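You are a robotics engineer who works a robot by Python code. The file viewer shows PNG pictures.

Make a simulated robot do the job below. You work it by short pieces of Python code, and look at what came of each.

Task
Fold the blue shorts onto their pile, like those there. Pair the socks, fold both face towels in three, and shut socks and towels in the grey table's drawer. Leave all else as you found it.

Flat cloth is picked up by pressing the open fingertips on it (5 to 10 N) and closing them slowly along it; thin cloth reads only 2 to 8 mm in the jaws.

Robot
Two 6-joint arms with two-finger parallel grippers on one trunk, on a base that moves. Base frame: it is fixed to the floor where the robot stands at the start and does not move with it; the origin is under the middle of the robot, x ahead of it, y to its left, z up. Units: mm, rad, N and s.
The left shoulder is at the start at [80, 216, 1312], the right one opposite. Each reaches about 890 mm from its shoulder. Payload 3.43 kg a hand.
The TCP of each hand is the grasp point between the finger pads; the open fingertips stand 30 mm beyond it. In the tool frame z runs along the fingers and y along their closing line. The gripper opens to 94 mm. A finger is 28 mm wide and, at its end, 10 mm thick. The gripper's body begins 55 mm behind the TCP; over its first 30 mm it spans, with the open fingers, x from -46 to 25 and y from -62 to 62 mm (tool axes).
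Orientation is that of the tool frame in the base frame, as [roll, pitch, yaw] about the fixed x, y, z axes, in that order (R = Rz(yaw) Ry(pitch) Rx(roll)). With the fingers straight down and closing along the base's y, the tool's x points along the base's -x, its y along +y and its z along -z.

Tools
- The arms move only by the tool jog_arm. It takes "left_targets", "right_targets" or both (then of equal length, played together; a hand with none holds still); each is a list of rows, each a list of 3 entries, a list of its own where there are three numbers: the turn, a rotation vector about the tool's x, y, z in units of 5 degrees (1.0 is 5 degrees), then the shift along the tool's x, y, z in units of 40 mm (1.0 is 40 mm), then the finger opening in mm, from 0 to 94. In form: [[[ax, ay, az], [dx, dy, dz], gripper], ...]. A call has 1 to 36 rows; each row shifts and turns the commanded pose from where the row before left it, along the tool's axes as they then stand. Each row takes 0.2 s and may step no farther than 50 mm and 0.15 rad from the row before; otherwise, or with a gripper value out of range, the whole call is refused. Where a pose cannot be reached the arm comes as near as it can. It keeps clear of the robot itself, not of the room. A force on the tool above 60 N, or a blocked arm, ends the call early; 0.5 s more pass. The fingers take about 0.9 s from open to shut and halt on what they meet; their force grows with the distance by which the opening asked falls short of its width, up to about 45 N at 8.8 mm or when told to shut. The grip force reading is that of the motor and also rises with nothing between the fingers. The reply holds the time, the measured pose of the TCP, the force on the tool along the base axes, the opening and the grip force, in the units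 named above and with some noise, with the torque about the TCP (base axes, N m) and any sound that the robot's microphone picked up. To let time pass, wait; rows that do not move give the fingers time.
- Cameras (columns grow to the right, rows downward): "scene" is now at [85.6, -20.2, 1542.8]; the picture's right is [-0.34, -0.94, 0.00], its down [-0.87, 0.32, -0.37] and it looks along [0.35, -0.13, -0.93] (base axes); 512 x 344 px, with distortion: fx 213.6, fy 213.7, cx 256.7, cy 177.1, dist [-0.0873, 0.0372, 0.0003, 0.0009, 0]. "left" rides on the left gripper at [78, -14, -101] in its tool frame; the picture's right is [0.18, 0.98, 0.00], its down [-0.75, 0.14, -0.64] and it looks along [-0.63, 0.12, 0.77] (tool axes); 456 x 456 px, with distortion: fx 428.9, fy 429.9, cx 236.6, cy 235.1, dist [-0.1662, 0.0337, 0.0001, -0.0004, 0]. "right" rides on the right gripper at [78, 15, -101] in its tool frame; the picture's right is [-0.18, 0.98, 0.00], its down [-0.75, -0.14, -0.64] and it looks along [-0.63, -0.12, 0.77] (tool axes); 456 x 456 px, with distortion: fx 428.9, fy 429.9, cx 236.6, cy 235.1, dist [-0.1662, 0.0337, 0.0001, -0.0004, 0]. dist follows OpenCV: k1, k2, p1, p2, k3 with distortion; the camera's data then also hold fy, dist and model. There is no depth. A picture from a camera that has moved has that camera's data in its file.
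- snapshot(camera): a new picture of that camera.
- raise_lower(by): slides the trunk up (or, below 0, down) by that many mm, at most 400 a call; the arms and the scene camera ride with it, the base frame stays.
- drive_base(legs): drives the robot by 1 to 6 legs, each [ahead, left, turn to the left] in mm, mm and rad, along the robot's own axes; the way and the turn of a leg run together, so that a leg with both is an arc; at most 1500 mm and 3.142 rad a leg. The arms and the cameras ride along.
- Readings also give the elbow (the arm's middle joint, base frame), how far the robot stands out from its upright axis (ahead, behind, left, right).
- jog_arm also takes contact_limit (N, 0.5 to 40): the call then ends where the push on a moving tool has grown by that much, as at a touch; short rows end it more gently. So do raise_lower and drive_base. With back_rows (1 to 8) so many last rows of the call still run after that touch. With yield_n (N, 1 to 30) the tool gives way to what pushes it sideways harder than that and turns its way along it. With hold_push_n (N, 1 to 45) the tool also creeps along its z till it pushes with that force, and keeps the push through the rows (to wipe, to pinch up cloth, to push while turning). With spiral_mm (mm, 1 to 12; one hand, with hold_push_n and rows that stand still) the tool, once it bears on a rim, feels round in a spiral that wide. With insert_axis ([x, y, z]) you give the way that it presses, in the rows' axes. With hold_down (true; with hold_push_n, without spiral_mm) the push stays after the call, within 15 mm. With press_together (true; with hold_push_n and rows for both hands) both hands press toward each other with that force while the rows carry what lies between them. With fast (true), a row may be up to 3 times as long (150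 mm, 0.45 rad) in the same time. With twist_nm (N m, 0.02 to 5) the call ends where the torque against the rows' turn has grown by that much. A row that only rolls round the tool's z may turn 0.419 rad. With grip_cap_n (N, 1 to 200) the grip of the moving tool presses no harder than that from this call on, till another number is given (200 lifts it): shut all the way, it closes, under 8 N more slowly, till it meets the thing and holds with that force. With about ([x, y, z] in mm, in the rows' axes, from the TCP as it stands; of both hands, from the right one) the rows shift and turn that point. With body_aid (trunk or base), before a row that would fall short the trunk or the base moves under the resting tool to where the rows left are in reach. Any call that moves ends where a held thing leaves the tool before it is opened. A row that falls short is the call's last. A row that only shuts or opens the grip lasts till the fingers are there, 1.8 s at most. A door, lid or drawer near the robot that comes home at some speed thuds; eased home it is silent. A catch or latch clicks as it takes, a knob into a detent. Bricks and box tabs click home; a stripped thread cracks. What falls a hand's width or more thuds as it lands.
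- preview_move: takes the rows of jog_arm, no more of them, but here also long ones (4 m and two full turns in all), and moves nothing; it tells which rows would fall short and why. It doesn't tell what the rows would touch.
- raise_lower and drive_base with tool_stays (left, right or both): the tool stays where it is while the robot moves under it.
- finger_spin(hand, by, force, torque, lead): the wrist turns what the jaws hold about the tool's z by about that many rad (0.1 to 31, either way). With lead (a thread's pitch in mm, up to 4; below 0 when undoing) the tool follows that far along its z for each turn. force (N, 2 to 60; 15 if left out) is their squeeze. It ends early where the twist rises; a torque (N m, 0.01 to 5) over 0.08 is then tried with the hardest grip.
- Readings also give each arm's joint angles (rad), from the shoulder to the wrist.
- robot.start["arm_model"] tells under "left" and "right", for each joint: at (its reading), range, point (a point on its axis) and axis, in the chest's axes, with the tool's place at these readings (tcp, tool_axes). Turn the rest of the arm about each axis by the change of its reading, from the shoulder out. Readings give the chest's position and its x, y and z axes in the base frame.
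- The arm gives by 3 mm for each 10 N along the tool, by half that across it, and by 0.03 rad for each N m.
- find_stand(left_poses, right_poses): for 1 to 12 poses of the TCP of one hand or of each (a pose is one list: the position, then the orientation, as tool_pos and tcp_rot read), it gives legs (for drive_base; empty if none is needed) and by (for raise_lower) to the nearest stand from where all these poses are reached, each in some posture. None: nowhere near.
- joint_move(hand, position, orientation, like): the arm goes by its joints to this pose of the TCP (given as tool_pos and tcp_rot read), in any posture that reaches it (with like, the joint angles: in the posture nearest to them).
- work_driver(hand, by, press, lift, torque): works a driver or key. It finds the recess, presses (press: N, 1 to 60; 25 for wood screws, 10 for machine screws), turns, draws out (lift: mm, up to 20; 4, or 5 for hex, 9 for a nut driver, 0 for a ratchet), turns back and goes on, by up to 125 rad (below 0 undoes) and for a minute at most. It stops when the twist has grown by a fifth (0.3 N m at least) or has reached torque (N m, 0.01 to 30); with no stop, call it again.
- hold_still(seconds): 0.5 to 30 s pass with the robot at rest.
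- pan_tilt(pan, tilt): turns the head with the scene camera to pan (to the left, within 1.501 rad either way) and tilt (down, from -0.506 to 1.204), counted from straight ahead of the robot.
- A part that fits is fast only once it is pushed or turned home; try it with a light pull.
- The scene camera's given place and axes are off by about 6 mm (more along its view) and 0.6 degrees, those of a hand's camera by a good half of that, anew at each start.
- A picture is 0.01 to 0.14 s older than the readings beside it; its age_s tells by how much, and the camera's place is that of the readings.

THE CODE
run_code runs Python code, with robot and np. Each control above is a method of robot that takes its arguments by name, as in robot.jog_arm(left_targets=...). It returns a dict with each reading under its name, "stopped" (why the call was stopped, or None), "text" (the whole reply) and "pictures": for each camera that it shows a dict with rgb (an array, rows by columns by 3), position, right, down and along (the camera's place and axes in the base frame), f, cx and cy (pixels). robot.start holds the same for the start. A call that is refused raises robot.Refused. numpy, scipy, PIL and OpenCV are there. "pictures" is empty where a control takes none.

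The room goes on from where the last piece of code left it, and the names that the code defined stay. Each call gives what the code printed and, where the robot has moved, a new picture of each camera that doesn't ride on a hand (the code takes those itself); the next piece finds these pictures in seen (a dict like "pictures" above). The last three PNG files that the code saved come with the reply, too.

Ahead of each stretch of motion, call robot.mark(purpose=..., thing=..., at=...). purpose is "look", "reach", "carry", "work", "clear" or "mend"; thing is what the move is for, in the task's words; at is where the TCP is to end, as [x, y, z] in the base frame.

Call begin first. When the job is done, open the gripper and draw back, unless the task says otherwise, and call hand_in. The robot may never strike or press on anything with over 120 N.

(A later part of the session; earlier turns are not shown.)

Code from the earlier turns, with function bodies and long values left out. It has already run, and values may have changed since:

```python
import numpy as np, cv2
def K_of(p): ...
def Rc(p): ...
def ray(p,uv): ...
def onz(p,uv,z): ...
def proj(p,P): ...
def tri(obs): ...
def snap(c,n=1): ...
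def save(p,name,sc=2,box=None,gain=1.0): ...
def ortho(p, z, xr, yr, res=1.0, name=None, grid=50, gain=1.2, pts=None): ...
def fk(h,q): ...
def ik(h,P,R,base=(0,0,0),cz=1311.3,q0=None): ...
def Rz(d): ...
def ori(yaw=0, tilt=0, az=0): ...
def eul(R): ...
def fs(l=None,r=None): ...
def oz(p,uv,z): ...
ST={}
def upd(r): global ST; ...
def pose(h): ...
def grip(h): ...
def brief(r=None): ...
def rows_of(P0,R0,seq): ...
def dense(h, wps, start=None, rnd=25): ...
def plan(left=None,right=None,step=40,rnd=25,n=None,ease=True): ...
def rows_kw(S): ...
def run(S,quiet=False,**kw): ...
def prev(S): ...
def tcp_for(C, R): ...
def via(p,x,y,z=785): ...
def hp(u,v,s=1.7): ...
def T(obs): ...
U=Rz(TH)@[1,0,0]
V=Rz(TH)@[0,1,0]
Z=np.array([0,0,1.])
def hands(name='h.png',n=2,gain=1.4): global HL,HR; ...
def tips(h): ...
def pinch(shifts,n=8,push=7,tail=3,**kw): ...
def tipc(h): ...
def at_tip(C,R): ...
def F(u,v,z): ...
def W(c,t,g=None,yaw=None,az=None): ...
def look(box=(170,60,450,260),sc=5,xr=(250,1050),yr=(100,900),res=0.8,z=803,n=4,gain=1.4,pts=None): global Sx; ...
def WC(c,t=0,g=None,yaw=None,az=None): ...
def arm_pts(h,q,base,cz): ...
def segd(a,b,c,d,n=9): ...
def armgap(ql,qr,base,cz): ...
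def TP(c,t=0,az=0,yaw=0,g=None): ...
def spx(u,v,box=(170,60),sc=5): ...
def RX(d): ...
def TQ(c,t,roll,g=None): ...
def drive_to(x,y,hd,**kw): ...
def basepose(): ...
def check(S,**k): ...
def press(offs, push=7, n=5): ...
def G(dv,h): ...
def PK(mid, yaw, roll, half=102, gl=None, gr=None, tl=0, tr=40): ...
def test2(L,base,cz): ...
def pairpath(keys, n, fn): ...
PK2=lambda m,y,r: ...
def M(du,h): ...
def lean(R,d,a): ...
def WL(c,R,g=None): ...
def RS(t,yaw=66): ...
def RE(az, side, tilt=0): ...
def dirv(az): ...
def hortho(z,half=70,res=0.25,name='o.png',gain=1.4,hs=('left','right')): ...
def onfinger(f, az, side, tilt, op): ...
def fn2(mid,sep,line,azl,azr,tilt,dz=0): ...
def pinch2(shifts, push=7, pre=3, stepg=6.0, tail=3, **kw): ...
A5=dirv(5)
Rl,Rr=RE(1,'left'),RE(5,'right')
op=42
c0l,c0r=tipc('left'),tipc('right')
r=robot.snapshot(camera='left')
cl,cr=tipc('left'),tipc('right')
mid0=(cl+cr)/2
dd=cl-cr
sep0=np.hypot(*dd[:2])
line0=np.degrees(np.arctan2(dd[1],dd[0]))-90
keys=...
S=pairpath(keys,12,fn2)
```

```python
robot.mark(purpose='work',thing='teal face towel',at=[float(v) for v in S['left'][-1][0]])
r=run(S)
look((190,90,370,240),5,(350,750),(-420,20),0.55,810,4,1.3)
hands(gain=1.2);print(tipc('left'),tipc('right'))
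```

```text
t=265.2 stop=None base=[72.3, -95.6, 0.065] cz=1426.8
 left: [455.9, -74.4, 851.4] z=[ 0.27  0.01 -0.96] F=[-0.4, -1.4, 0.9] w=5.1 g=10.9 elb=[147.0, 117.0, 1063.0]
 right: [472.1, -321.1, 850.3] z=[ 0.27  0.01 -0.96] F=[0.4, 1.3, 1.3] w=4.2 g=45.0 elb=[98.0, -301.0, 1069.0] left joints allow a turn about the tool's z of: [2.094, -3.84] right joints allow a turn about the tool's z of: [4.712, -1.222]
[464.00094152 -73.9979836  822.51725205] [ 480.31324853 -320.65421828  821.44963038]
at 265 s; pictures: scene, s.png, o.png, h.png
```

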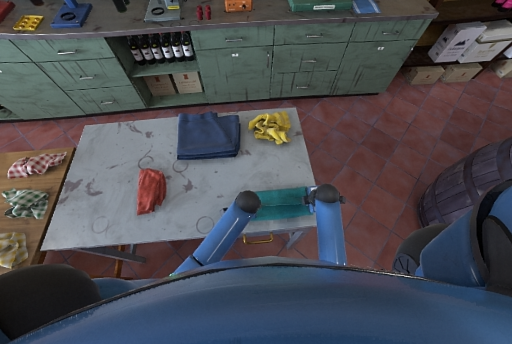

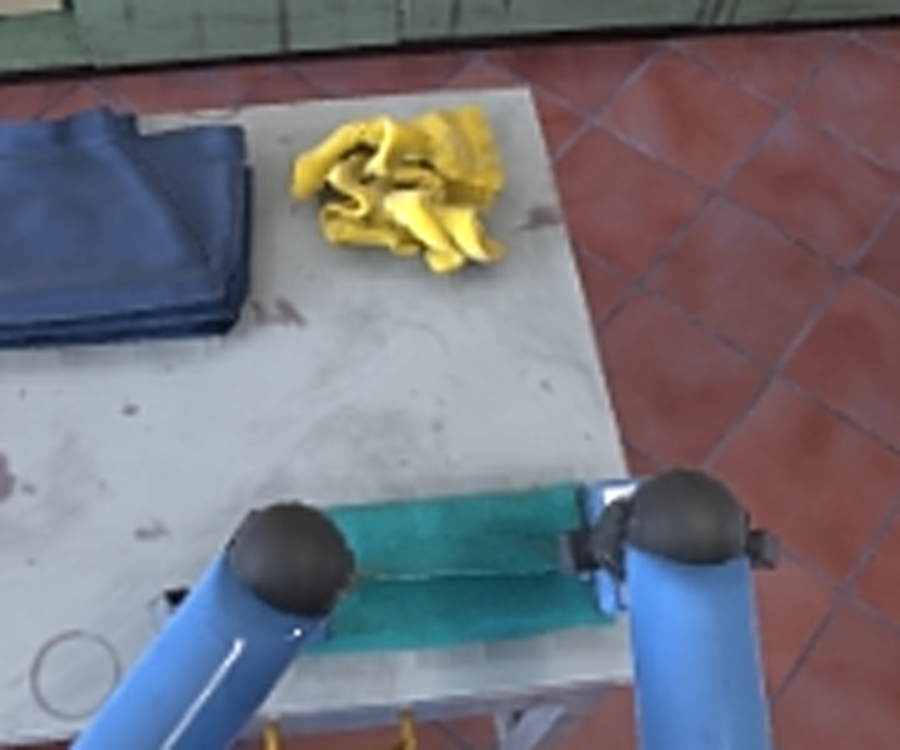

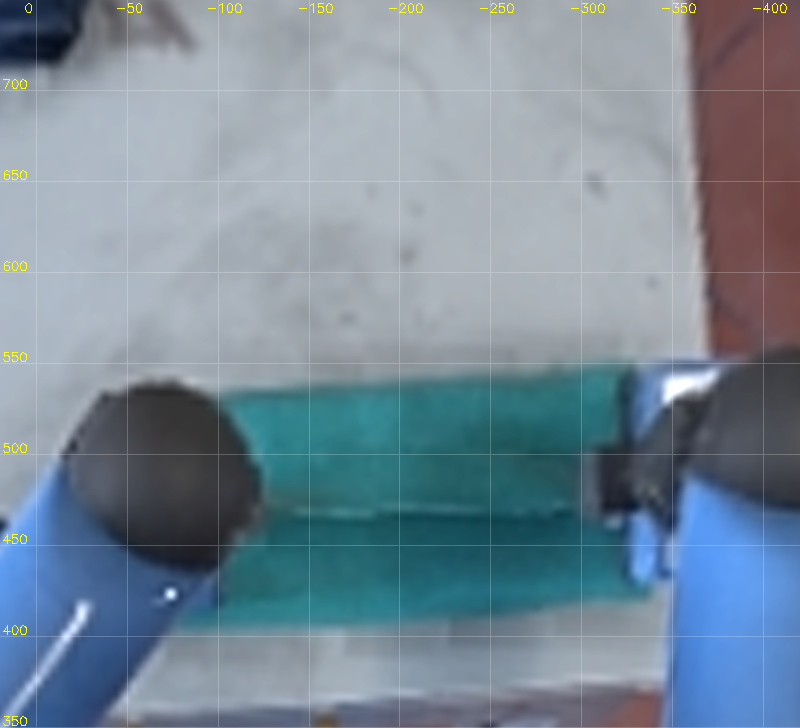

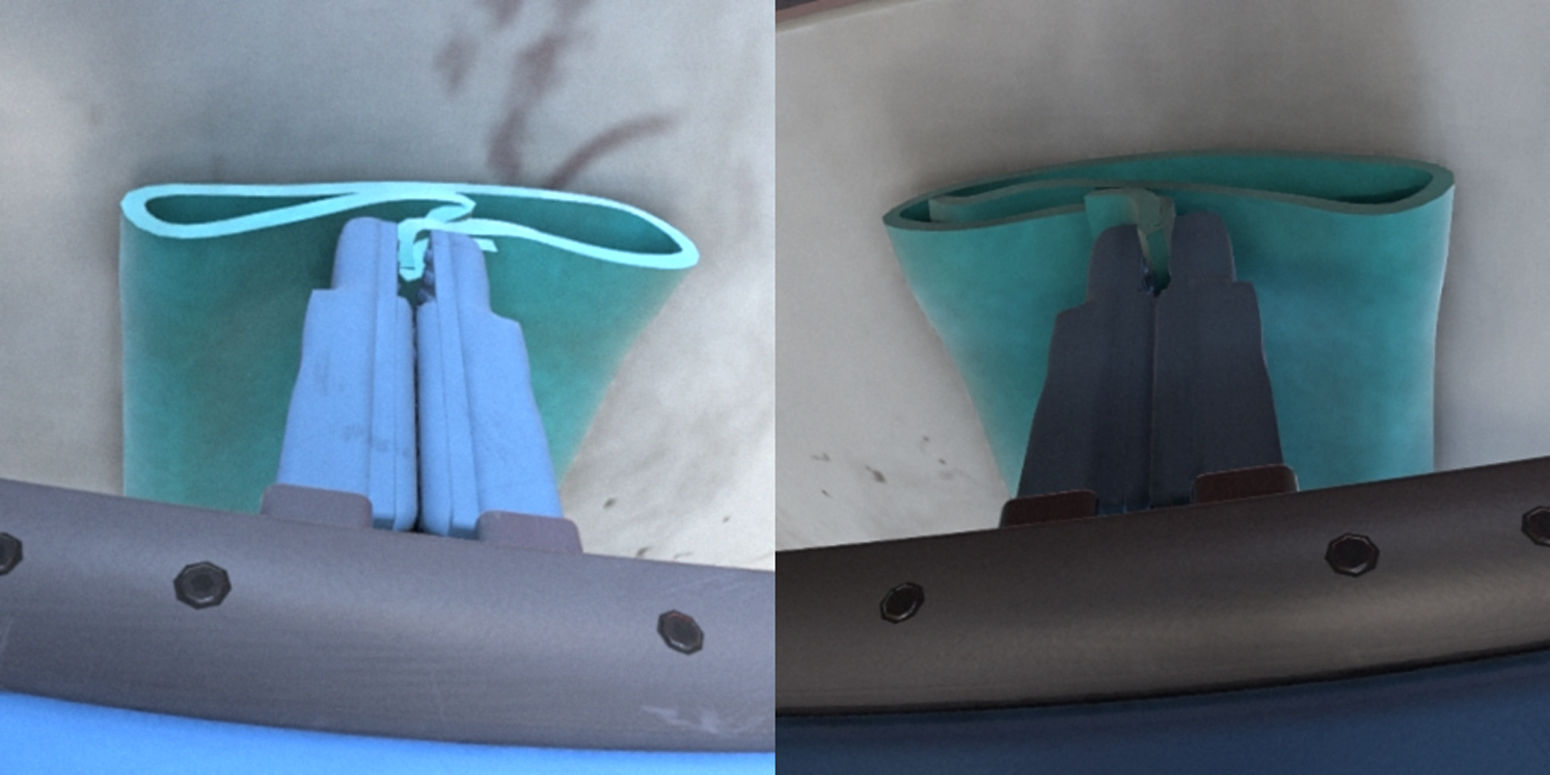

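```python
cl,cr=tipc('left'),tipc('right')
RL5,RR5=RE(5,'left'),RE(5,'right')
S=plan(left=[WL(cl+Z*6-A5*6,lean(RL5,A5,10),22),WL(cl+Z*9-A5*2,RL5,72)],
       right=[WL(cr+Z*6-A5*6,lean(RR5,A5,10),22),WL(cr+Z*9-A5*2,RR5,72)],n=5,ease=False)
robot.mark(purpose='clear',thing='teal face towel',at=[float(v) for v in S['left'][-1][0]])
r=run(S)
look((190,90,370,240),5,(350,750),(-420,20),0.55,812,4,1.3)
hands(gain=1.2);print(tipc('left'),tipc('right'))
```

```text
t=266.8 stop=None base=[72.3, -95.6, 0.065] cz=1426.7
 left: [461.5, -74.8, 861.7] z=[ 0.    0.01 -1.  ] F=[-1.4, 2.1, 2.1] w=71.8 g=0.0 elb=[189.0, 92.0, 1068.0]
 right: [477.6, -321.4, 860.0] z=[-0. -0. -1.] F=[-0.9, -0.6, -0.9] w=72.3 g=0.1 elb=[158.9, -306.0, 1063.0] left joints allow a turn about the tool's z of: [1.92, -3.84] right joints allow a turn about the tool's z of: [4.712, -1.222]
[461.59462343 -74.64137364 831.7005686 ] [ 477.55242598 -321.40442741  830.00003805]
at 267 s; pictures: scene, s.png, o.png, h.png
```

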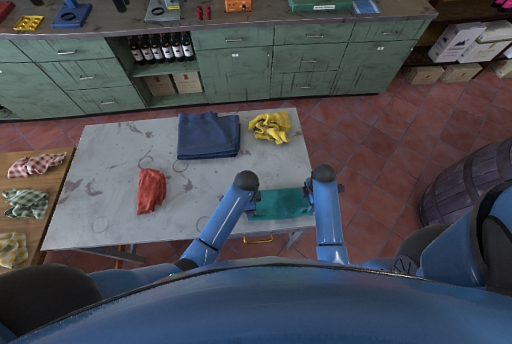

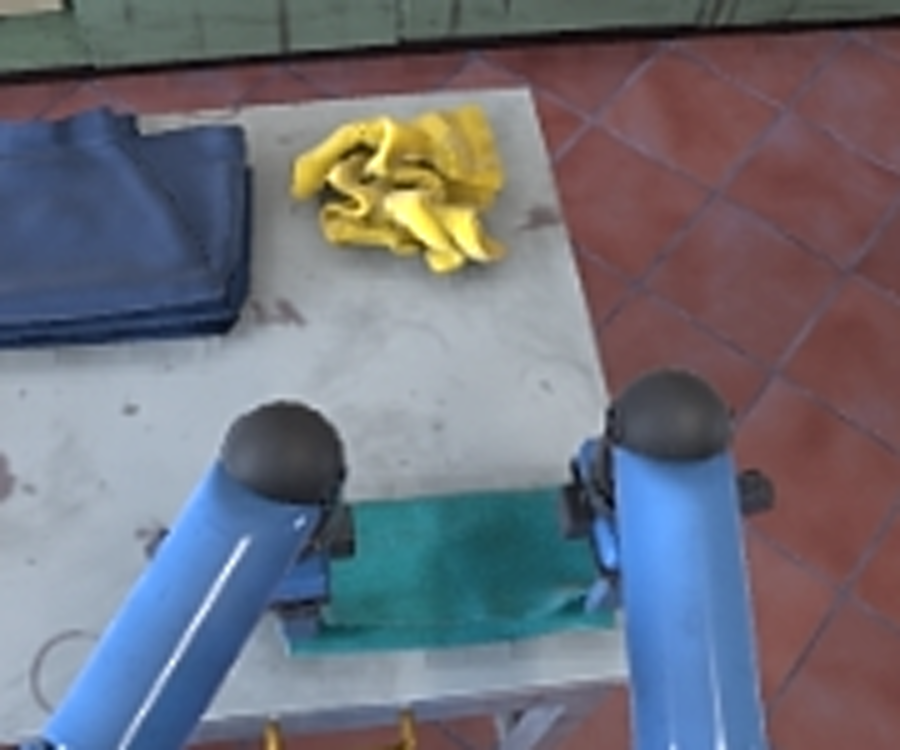

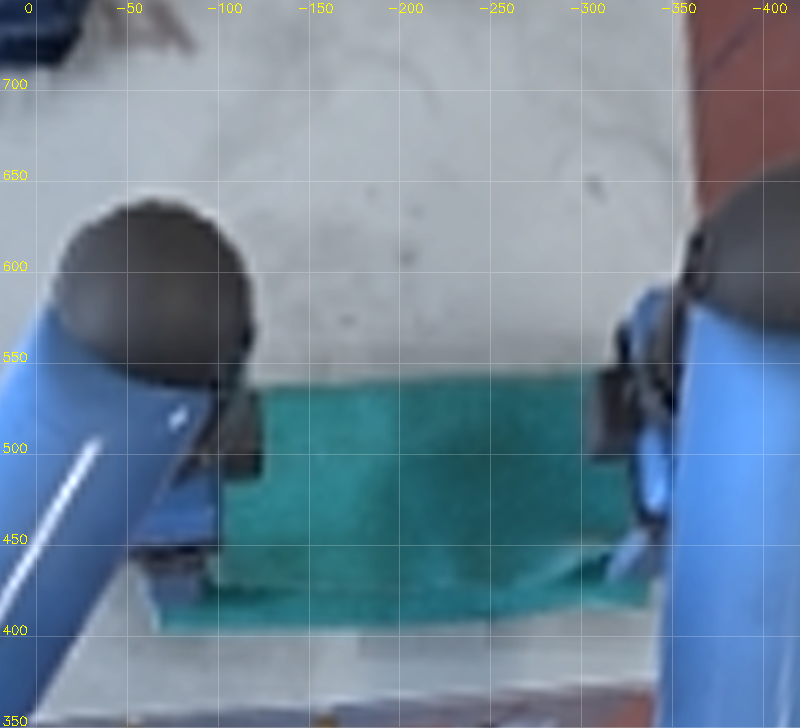

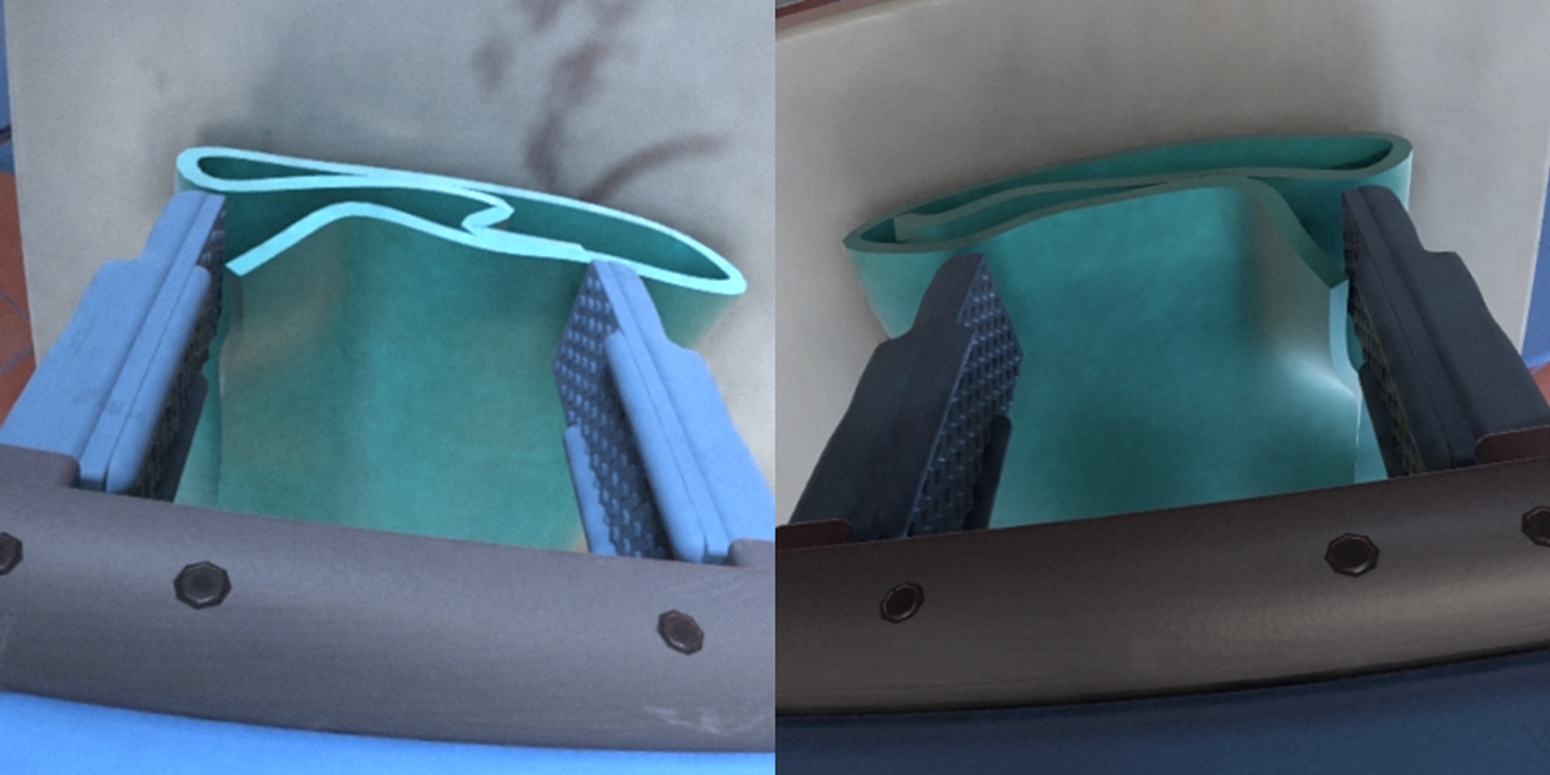

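```python
Sx=snap('scene',16)
save(Sx,'s.png',18,(243,105,297,150),gain=1.25)
ortho(Sx,815,(760,1030),(-330,-50),0.33,'o.png',gain=1.25,grid=20)
```

```text
at 267 s; pictures: s.png, o.png
```

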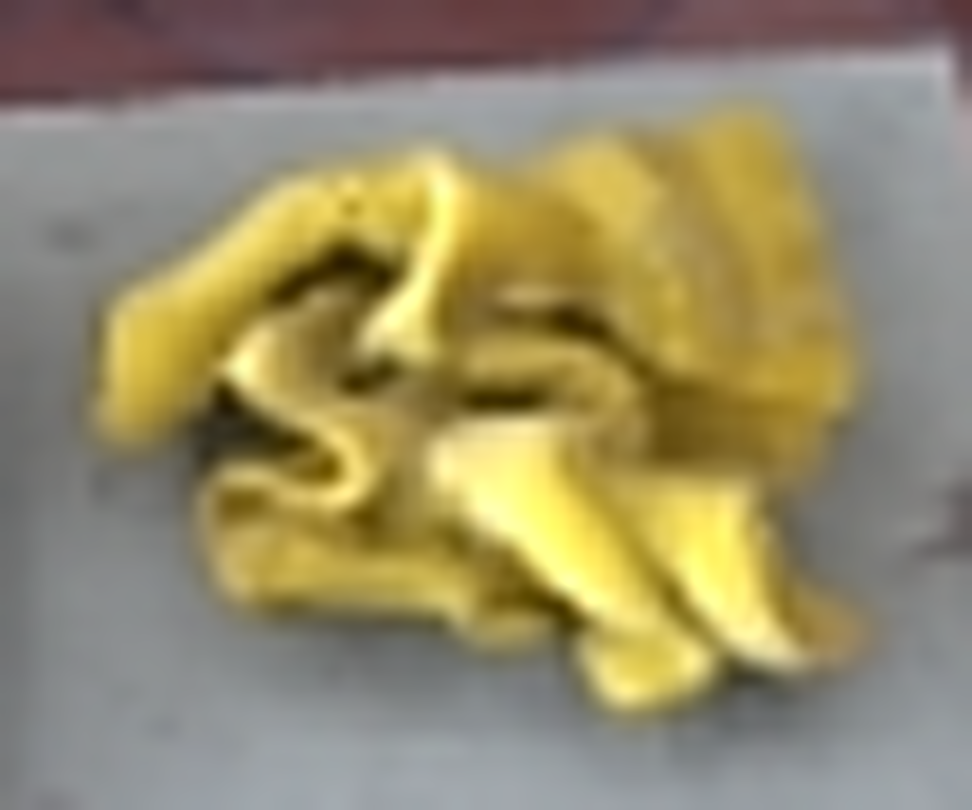

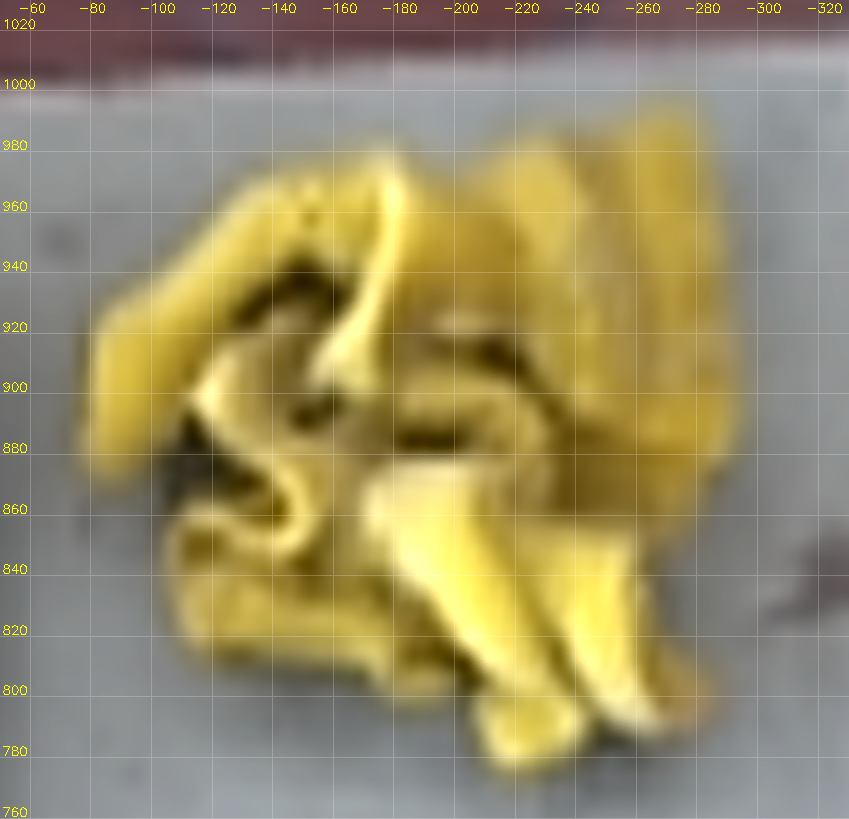

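```python
cl,cr=tipc('left'),tipc('right')
Rv=lean(RE(20,'right'),U,32)
S=plan(left=[WL(cl+Z*25-A5*14,RL5,72),WL(cl+Z*70-A5*10+V*15,lean(RL5,U,6),60),WL([500,40,960],lean(RE(10,'left'),U,20),44)],
       right=[WL(cr+Z*25-A5*14,RR5,72),WL(cr+Z*75+A5*10,lean(RR5,U,8),60),WL([770,-300,985],Rv,44)],step=38,rnd=25)
ok,qs=check(S);prev(S)
if ok:
    robot.mark(purpose='reach',thing='yellow face towel',at=[float(v) for v in S['right'][-1][0]])
    r=run(S)
    look((190,90,370,240),5,(350,750),(-420,20),0.55,812,4,1.3)
    HR=snap('right',4);Y1=HR;save(HR,'h.png',2.2,None,gain=1.2)
```

```text
left n 12 maxerr 0.0 @ 3 low elbow [ 138.  124. 1063.] maxdq 0.08 qend [-0.37 -0.1   0.    2.17 -0.12 -1.74 -1.13]
right n 12 maxerr 0.0 @ 9 low elbow [ 170. -306. 1063.] maxdq 0.11 qend [ 0.07  0.39  0.    1.55  0.04 -1.38 -1.92]
every row is in reach
t=269.9 stop=None base=[72.3, -95.6, 0.065] cz=1426.7
 left: [490.3, 39.9, 987.2] z=[ 0.34  0.02 -0.94] F=[-1.7, -0.7, 0.9] w=44.8 g=0.0 elb=[137.0, 124.0, 1063.0]
 right: [754.9, -302.3, 1009.5] z=[ 0.52  0.03 -0.85] F=[0.6, 1.0, 0.8] w=45.3 g=0.1 elb=[337.0, -307.0, 1106.0] left joints allow a turn about the tool's z of: [1.745, -4.014] right joints allow a turn about the tool's z of: [4.887, -1.047]
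at 270 s; pictures: scene, s.png, o.png, h.png
```

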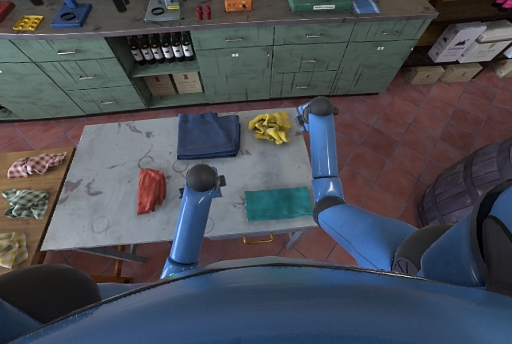

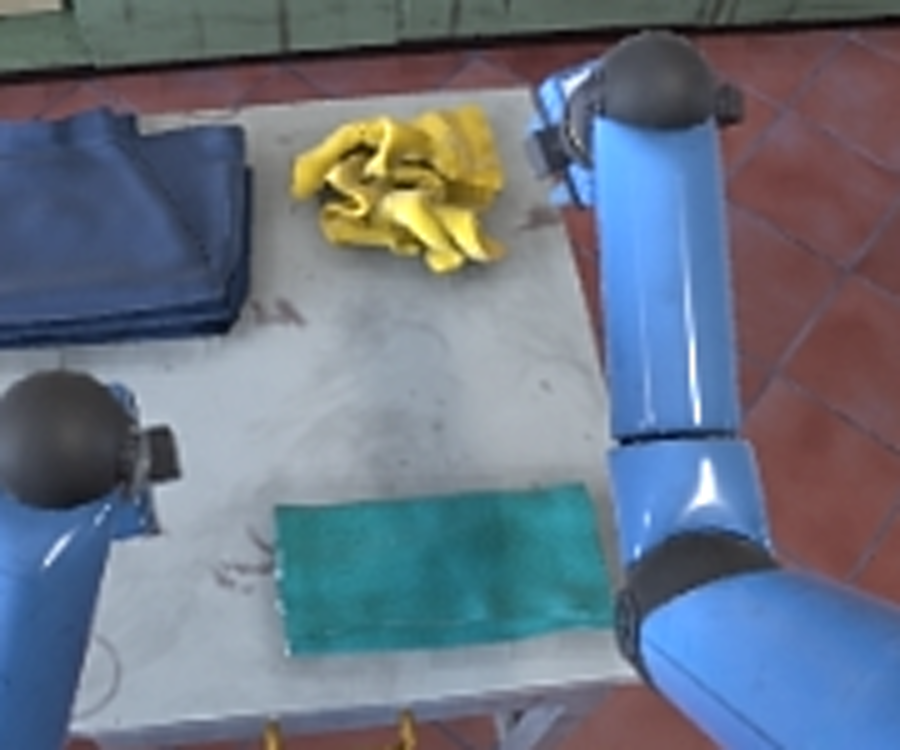

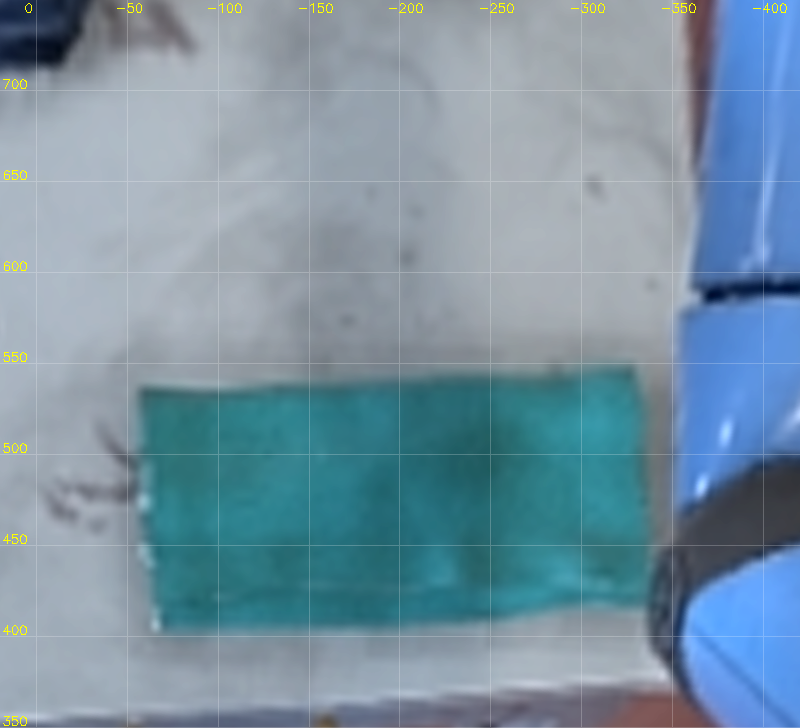

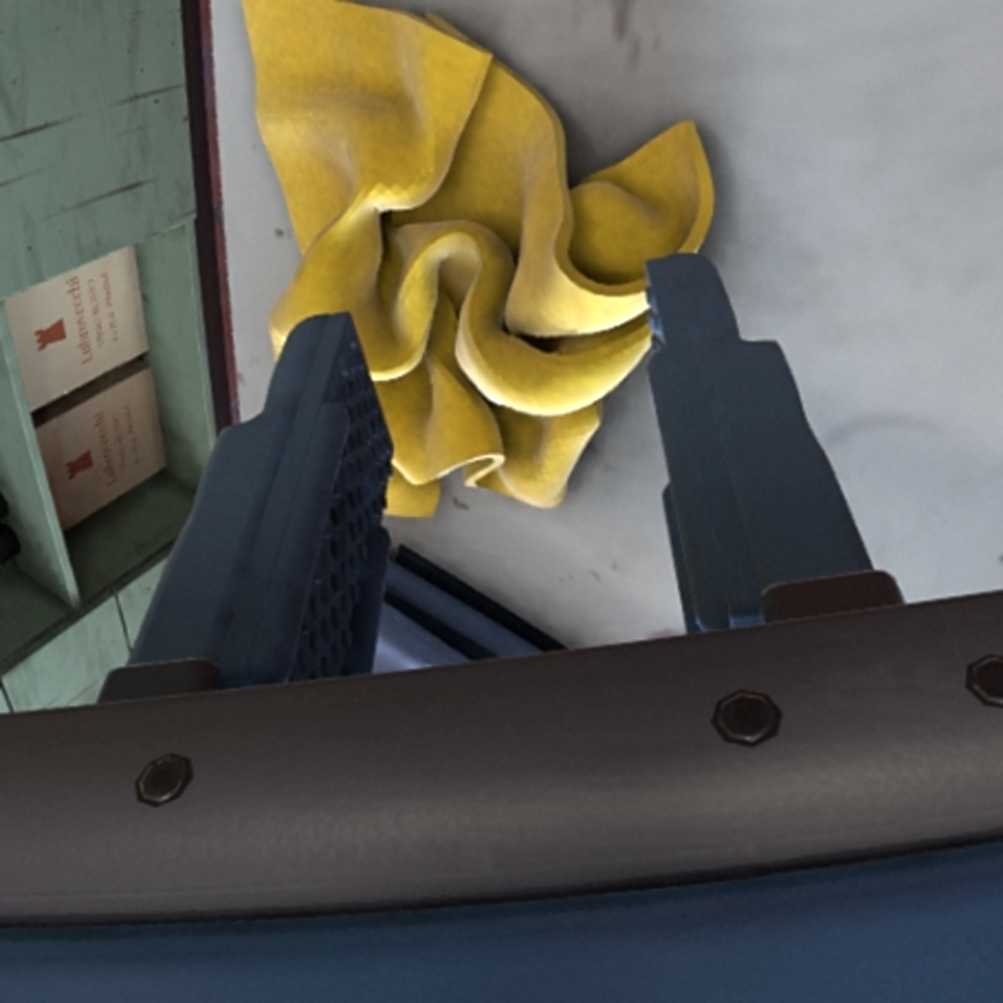

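```python
HR=snap('right',10);Y1=HR
save(HR,'h.png',4.4,(100,0,340,245),gain=1.25)
ortho(HR,812,(760,1030),(-330,-50),0.33,'o.png',gain=1.2,grid=20)
Sx=snap('scene',12);SY1=Sx
def sp(u,v,box=(243,105),sc=18): return (box[0]+(u+.5)/sc-.5,box[1]+(v+.5)/sc-.5)
T([(HR,hp(693,122,2.2)),(Sx,sp(872,632))])
T([(HR,hp(492,55,2.2)),(Sx,sp(850,405))])
T([(HR,hp(435,515,2.2)),(Sx,sp(100,432))])
```

```text
[ 815.2 -290.7  797.5] [2.3 2.3]
[ 890.1 -292.2  805.7] [2.3 2.3]
[886.6 -77.4 807.5] [2.8 2.8]
at 270 s; pictures: h.png, o.png
```

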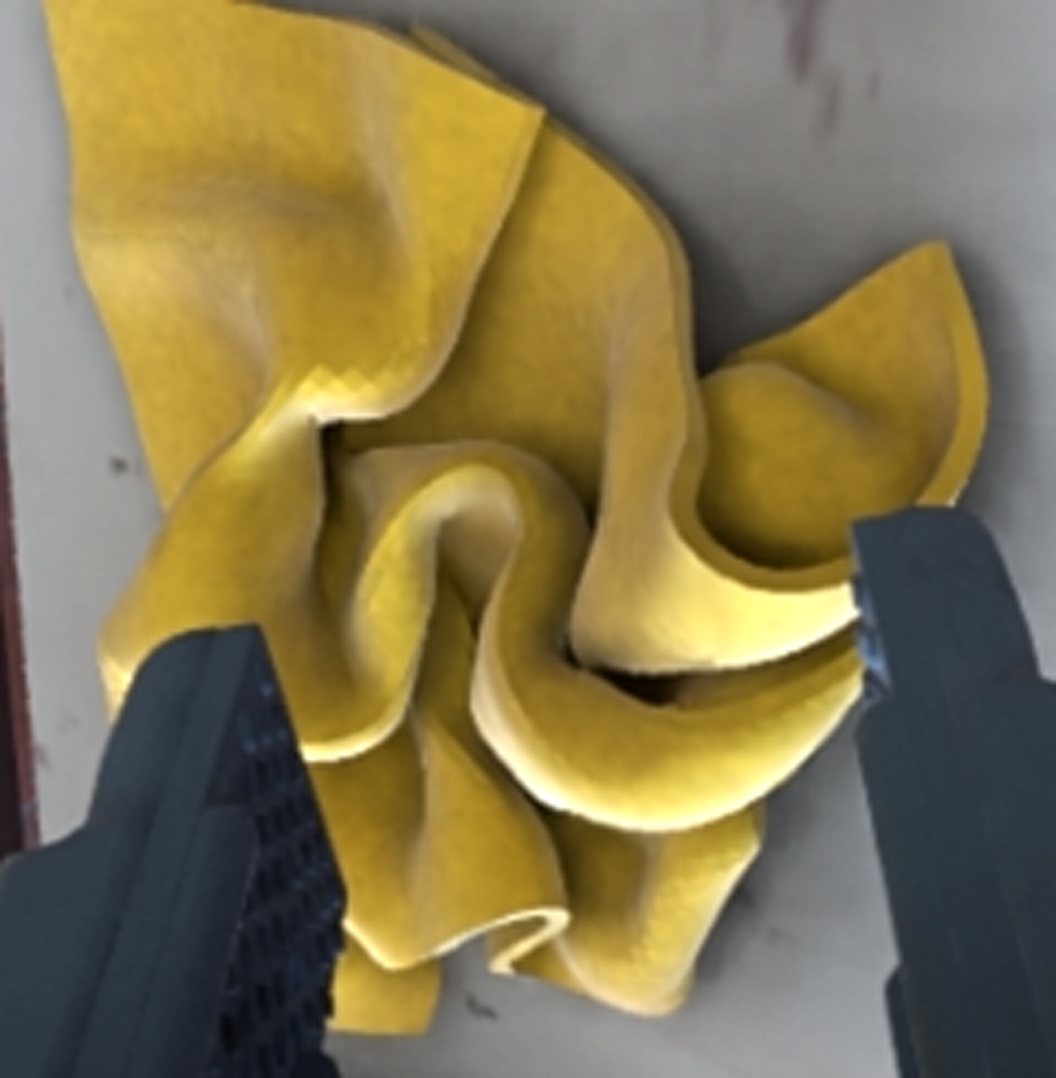

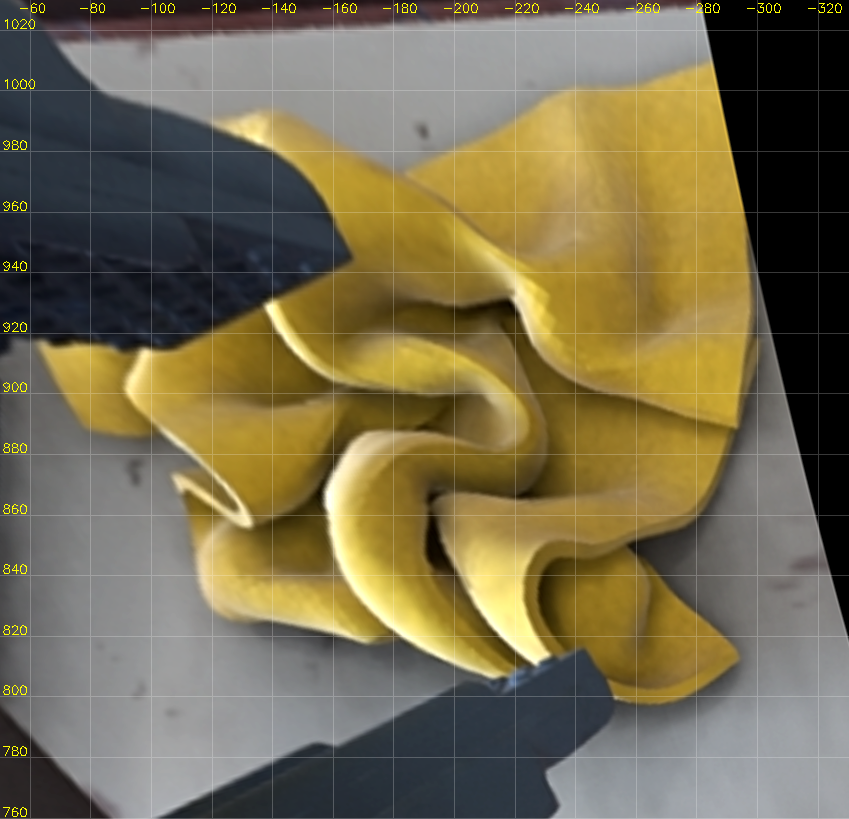

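```python
Rg=RE(-50,'right')
for b in [(162,-90,0.064),(170,-90,0.064)]:
    print(ik('right',at_tip([815,-265,803],Rg),Rg,b,1427,np.array(ST['right_joint angles'])))
robot.mark(purpose='reach',thing='yellow face towel',at=[815,-265,890])
r=drive_to(165,-89,3.7)
HR=snap('right',6);Y2=HR;save(HR,'h.png',2.2,None,gain=1.2)
```

```text
(array([ 1.47315602e-03,  8.00793605e-01,  0.00000000e+00,  3.49306928e-01,
       -1.13200281e-04, -1.15031869e+00, -6.35423505e-01]), np.float64(4.752841339724192e-13))
(array([ 5.68030082e-04,  7.12042651e-01,  0.00000000e+00,  5.24916693e-01,
       -1.07419215e-04, -1.23717750e+00, -6.34522077e-01]), np.float64(8.76197838597781e-12))
t=271.6 stop=None base=[165.9, -88.1, 0.058] cz=1426.7
 left: [579.6, 46.6, 988.2] z=[ 0.34  0.02 -0.94] F=[0.2, 0.7, 1.5] w=44.8 g=0.1 elb=[228.0, 131.0, 1063.0]
 right: [844.1, -294.9, 1010.8] z=[ 0.53  0.03 -0.85] F=[-0.2, 1.0, 0.7] w=45.3 g=0.1 elb=[428.0, -300.0, 1106.0]
at 272 s; pictures: scene, h.png
```

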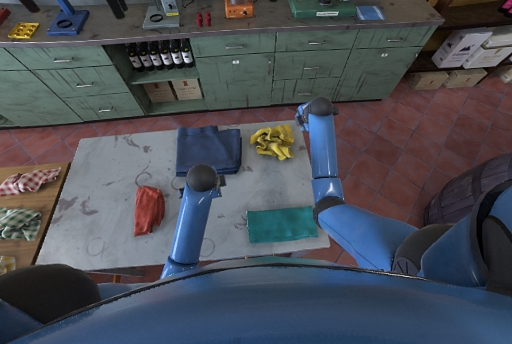

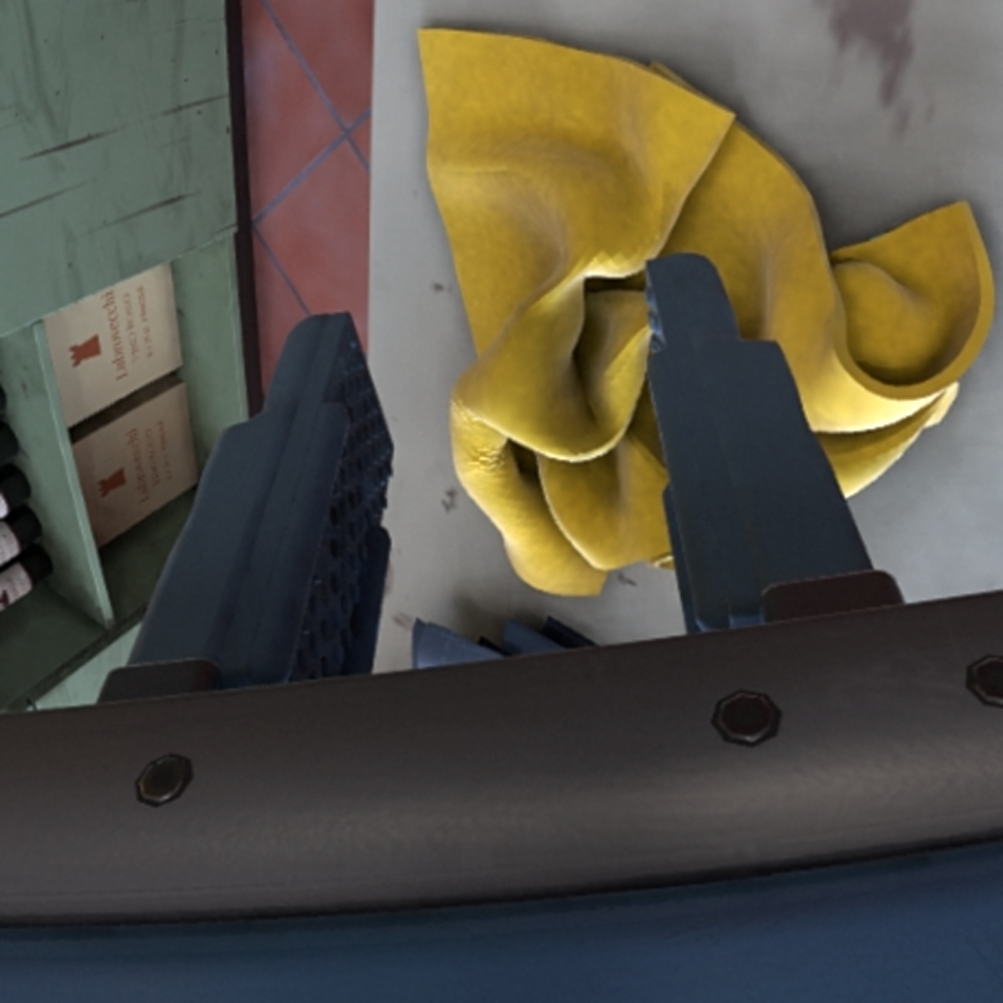

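```python
T([(Y1,hp(693,122,2.2)),(Y2,hp(966,203,2.2))])
T([(Y1,hp(492,55,2.2)),(Y2,hp(734,116,2.2))])
def match(p1,poly1,p2,pts2):
    P=np.array(poly1,float);t=np.linspace(0,len(P)-1,120);C=np.c_[np.interp(t,range(len(P)),P[:,0]),np.interp(t,range(len(P)),P[:,1])]
    for q in pts2:
        best=min(((tri([(p1,tuple(c)),(p2,q)]),c) for c in C),key=lambda a:np.sum(a[0][1]))
        print(np.round(q),np.round(best[0][0]),np.round(best[0][1],1))
match(Y1,[hp(*a,2.2) for a in [(693,122),(705,155),(715,200),(708,235),(690,262),(645,290),(600,297)]],Y2,[hp(*a,2.2) for a in [(985,250),(995,295),(985,345),(955,382)]])
match(Y1,[hp(*a,2.2) for a in [(693,122),(650,142),(610,168),(572,188)]],Y2,[hp(*a,2.2) for a in [(920,216),(870,240),(835,252)]])
ortho(Y2,808,(770,900),(-320,-190),0.16,'o.png',gain=1.2,grid=10)
```

```text
[ 815.6 -290.2  802.1] [0.3 0.3]
[ 891.1 -291.4  808.3] [0.4 0.4]
[447. 113.] [ 805. -281.  810.] [0.1 0.1]
[452. 134.] [ 797. -273.  817.] [0.1 0.1]
[447. 157.] [ 793. -263.  831.] [0.1 0.1]
[434. 173.] [ 796. -257.  849.] [0. 0.]
[418.  98.] [ 827. -281.  802.] [0. 0.]
[395. 109.] [ 838. -268.  804.] [0.1 0.1]
[379. 114.] [ 848. -259.  801.] [0. 0.]
at 272 s; pictures: o.png
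```

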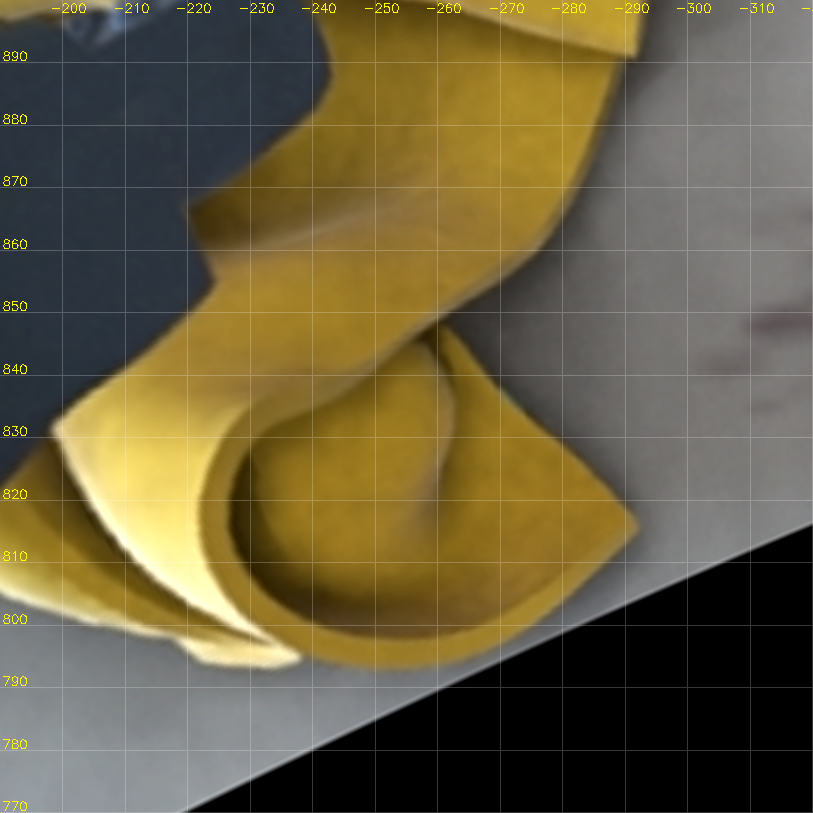

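```python
Rg=RE(-132,'right')
C1=np.array([816,-290.3,0.]);e1=dirv(138);e2=dirv(48)
cg=C1+e1*13+e2*3+Z*811
S=plan(right=[WL([838,-298,915],lean(RE(-55,'right'),U,14),40),WL(cg-e1*20+Z*34,lean(RE(-125,'right'),U,2),36),WL(cg-e1*8+Z*6,Rg,36),WL(cg,Rg,36)],step=42,rnd=10)
ok,qs=check(S);prev(S)
```

```text
right n 25 maxerr 0.0 @ 20 low elbow [ 427. -300. 1106.] maxdq 0.14 qend [ 0.03  0.7   0.    0.58 -0.   -1.28  0.77]
every row is in reach
at 272 s; pictures: scene
```

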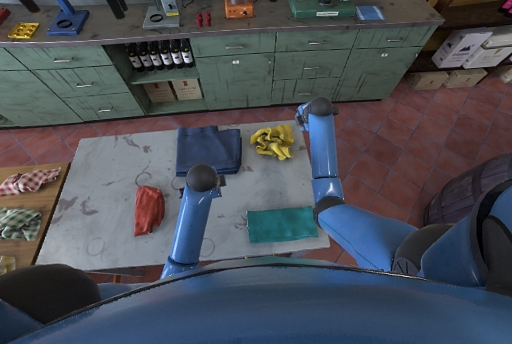

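```python
robot.mark(purpose='reach',thing='yellow face towel',at=[float(v) for v in S['right'][-1][0]])
r=run(S)
HR=snap('right',4);save(HR,'h.png',2,None,gain=1.3)
Sx=snap('scene',6);save(Sx,'s.png',8,(235,105,335,185),gain=1.3);print(tipc('right'))
```

```text
t=277.0 stop=None base=[162.3, -87.1, 0.064] cz=1426.8
 left: [581.0, 46.7, 987.7] z=[ 0.34  0.02 -0.94] F=[1.0, -0.4, 0.3] w=44.8 g=0.1 elb=[229.0, 131.0, 1063.0]
 right: [811.7, -279.5, 843.0] z=[ 0.01  0.   -1.  ] F=[0.9, -0.4, 5.8] w=36.3 g=0.1 elb=[517.0, -290.0, 1172.0] right joints allow a turn about the tool's z of: [2.094, -3.665]
[ 811.87709296 -279.39344425  813.00071194]
at 277 s; pictures: scene, h.png, s.png
```

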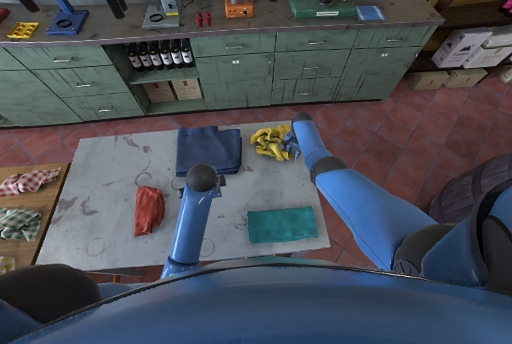

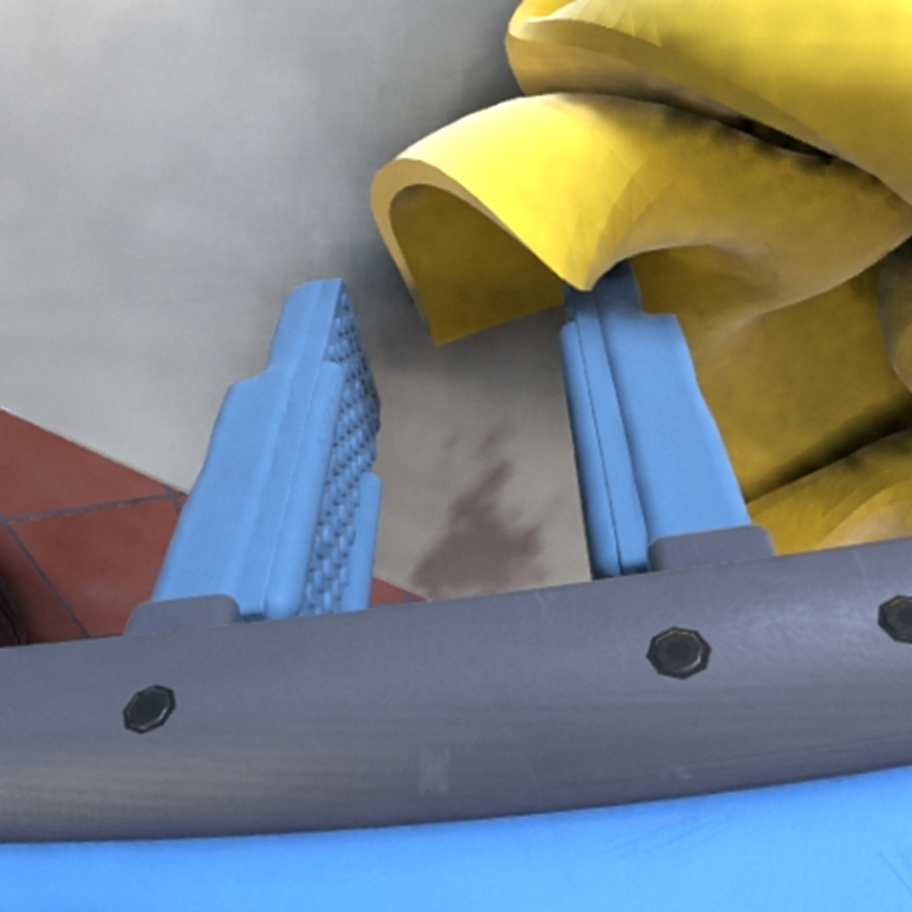

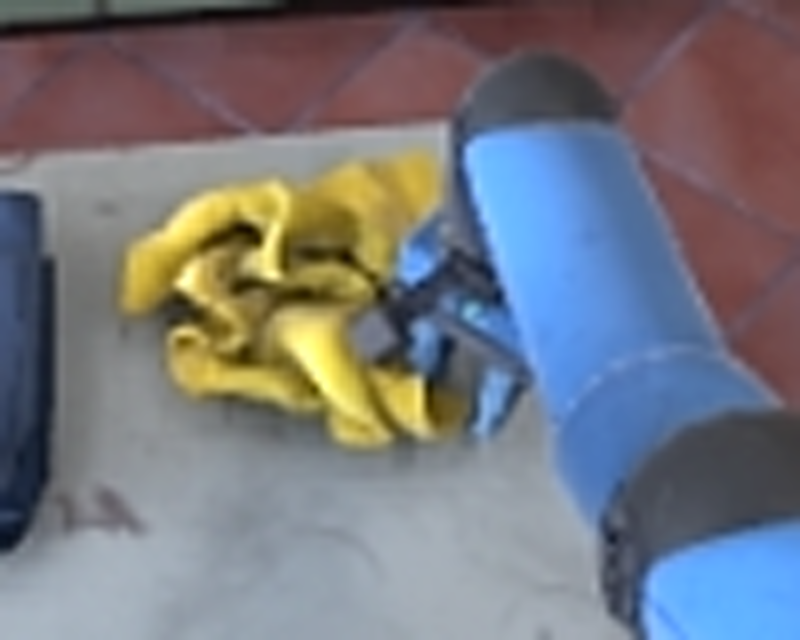

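```python
ortho(HR,804,(760,890),(-330,-200),0.16,'o.png',gain=1.3,grid=10,pts=tips('right'))
print(onz(HR,hp(437,345,2),803),tips('right'),ST['right_moment'])
```

```text
[[ 810.8528685  -289.78714595  803.        ]] [[ 789.32243051 -283.4785268   812.8530564 ]
 [ 810.10129684 -302.24646697  812.90905637]
 [ 813.65288909 -256.54042153  813.09236752]
 [ 834.43175541 -275.3083617   813.14836748]] [0.11, -0.27, -0.07]
at 277 s; pictures: o.png
```

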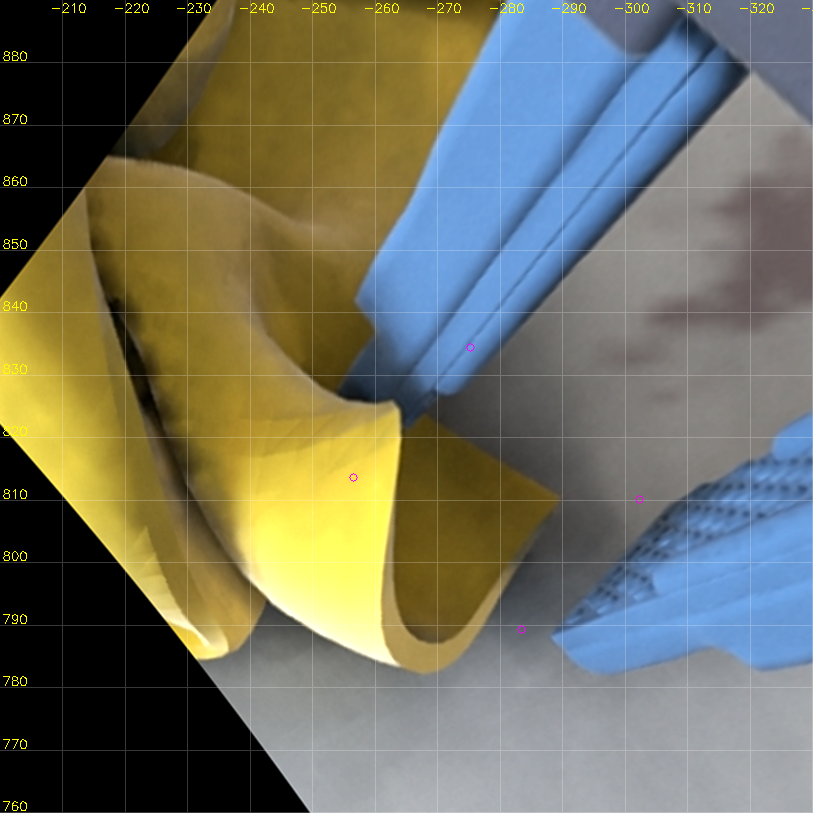

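```python
c=tipc('right')
S={'right':[WL(c+[0,-3,8],Rg,36),WL(c+[-2,-16,9],Rg,35),WL(c+[-4,-27,3],Rg,34),WL(c+[-5,-29,-4],Rg,34)]}
ok,qs=check(S)
robot.mark(purpose='mend',thing='yellow face towel',at=[float(v) for v in S['right'][-1][0]])
r=run(S)
HR=snap('right',4);save(HR,'h.png',2,None,gain=1.3)
ortho(HR,804,(760,890),(-330,-200),0.16,'o.png',gain=1.3,grid=10,pts=tips('right'));print(tipc('right'))
```

```text
right n 4 maxerr 0.0 @ 2 low elbow [ 509. -297. 1165.] maxdq 0.05 qend [ 0.08  0.68  0.    0.6  -0.   -1.29  0.72]
t=278.2 stop=None base=[162.3, -87.0, 0.066] cz=1426.7
 left: [582.0, 46.9, 987.4] z=[ 0.34  0.02 -0.94] F=[0.6, -0.7, 0.1] w=44.8 g=0.1 elb=[229.0, 131.0, 1063.0]
 right: [805.4, -308.1, 835.5] z=[-0.01 -0.   -1.  ] F=[0.0, 1.0, -0.3] w=33.3 g=0.1 elb=[514.0, -303.0, 1168.0] right joints allow a turn about the tool's z of: [2.269, -3.665]
[ 805.20090472 -308.18704538  805.50078694]
at 278 s; pictures: scene, h.png, o.png
```

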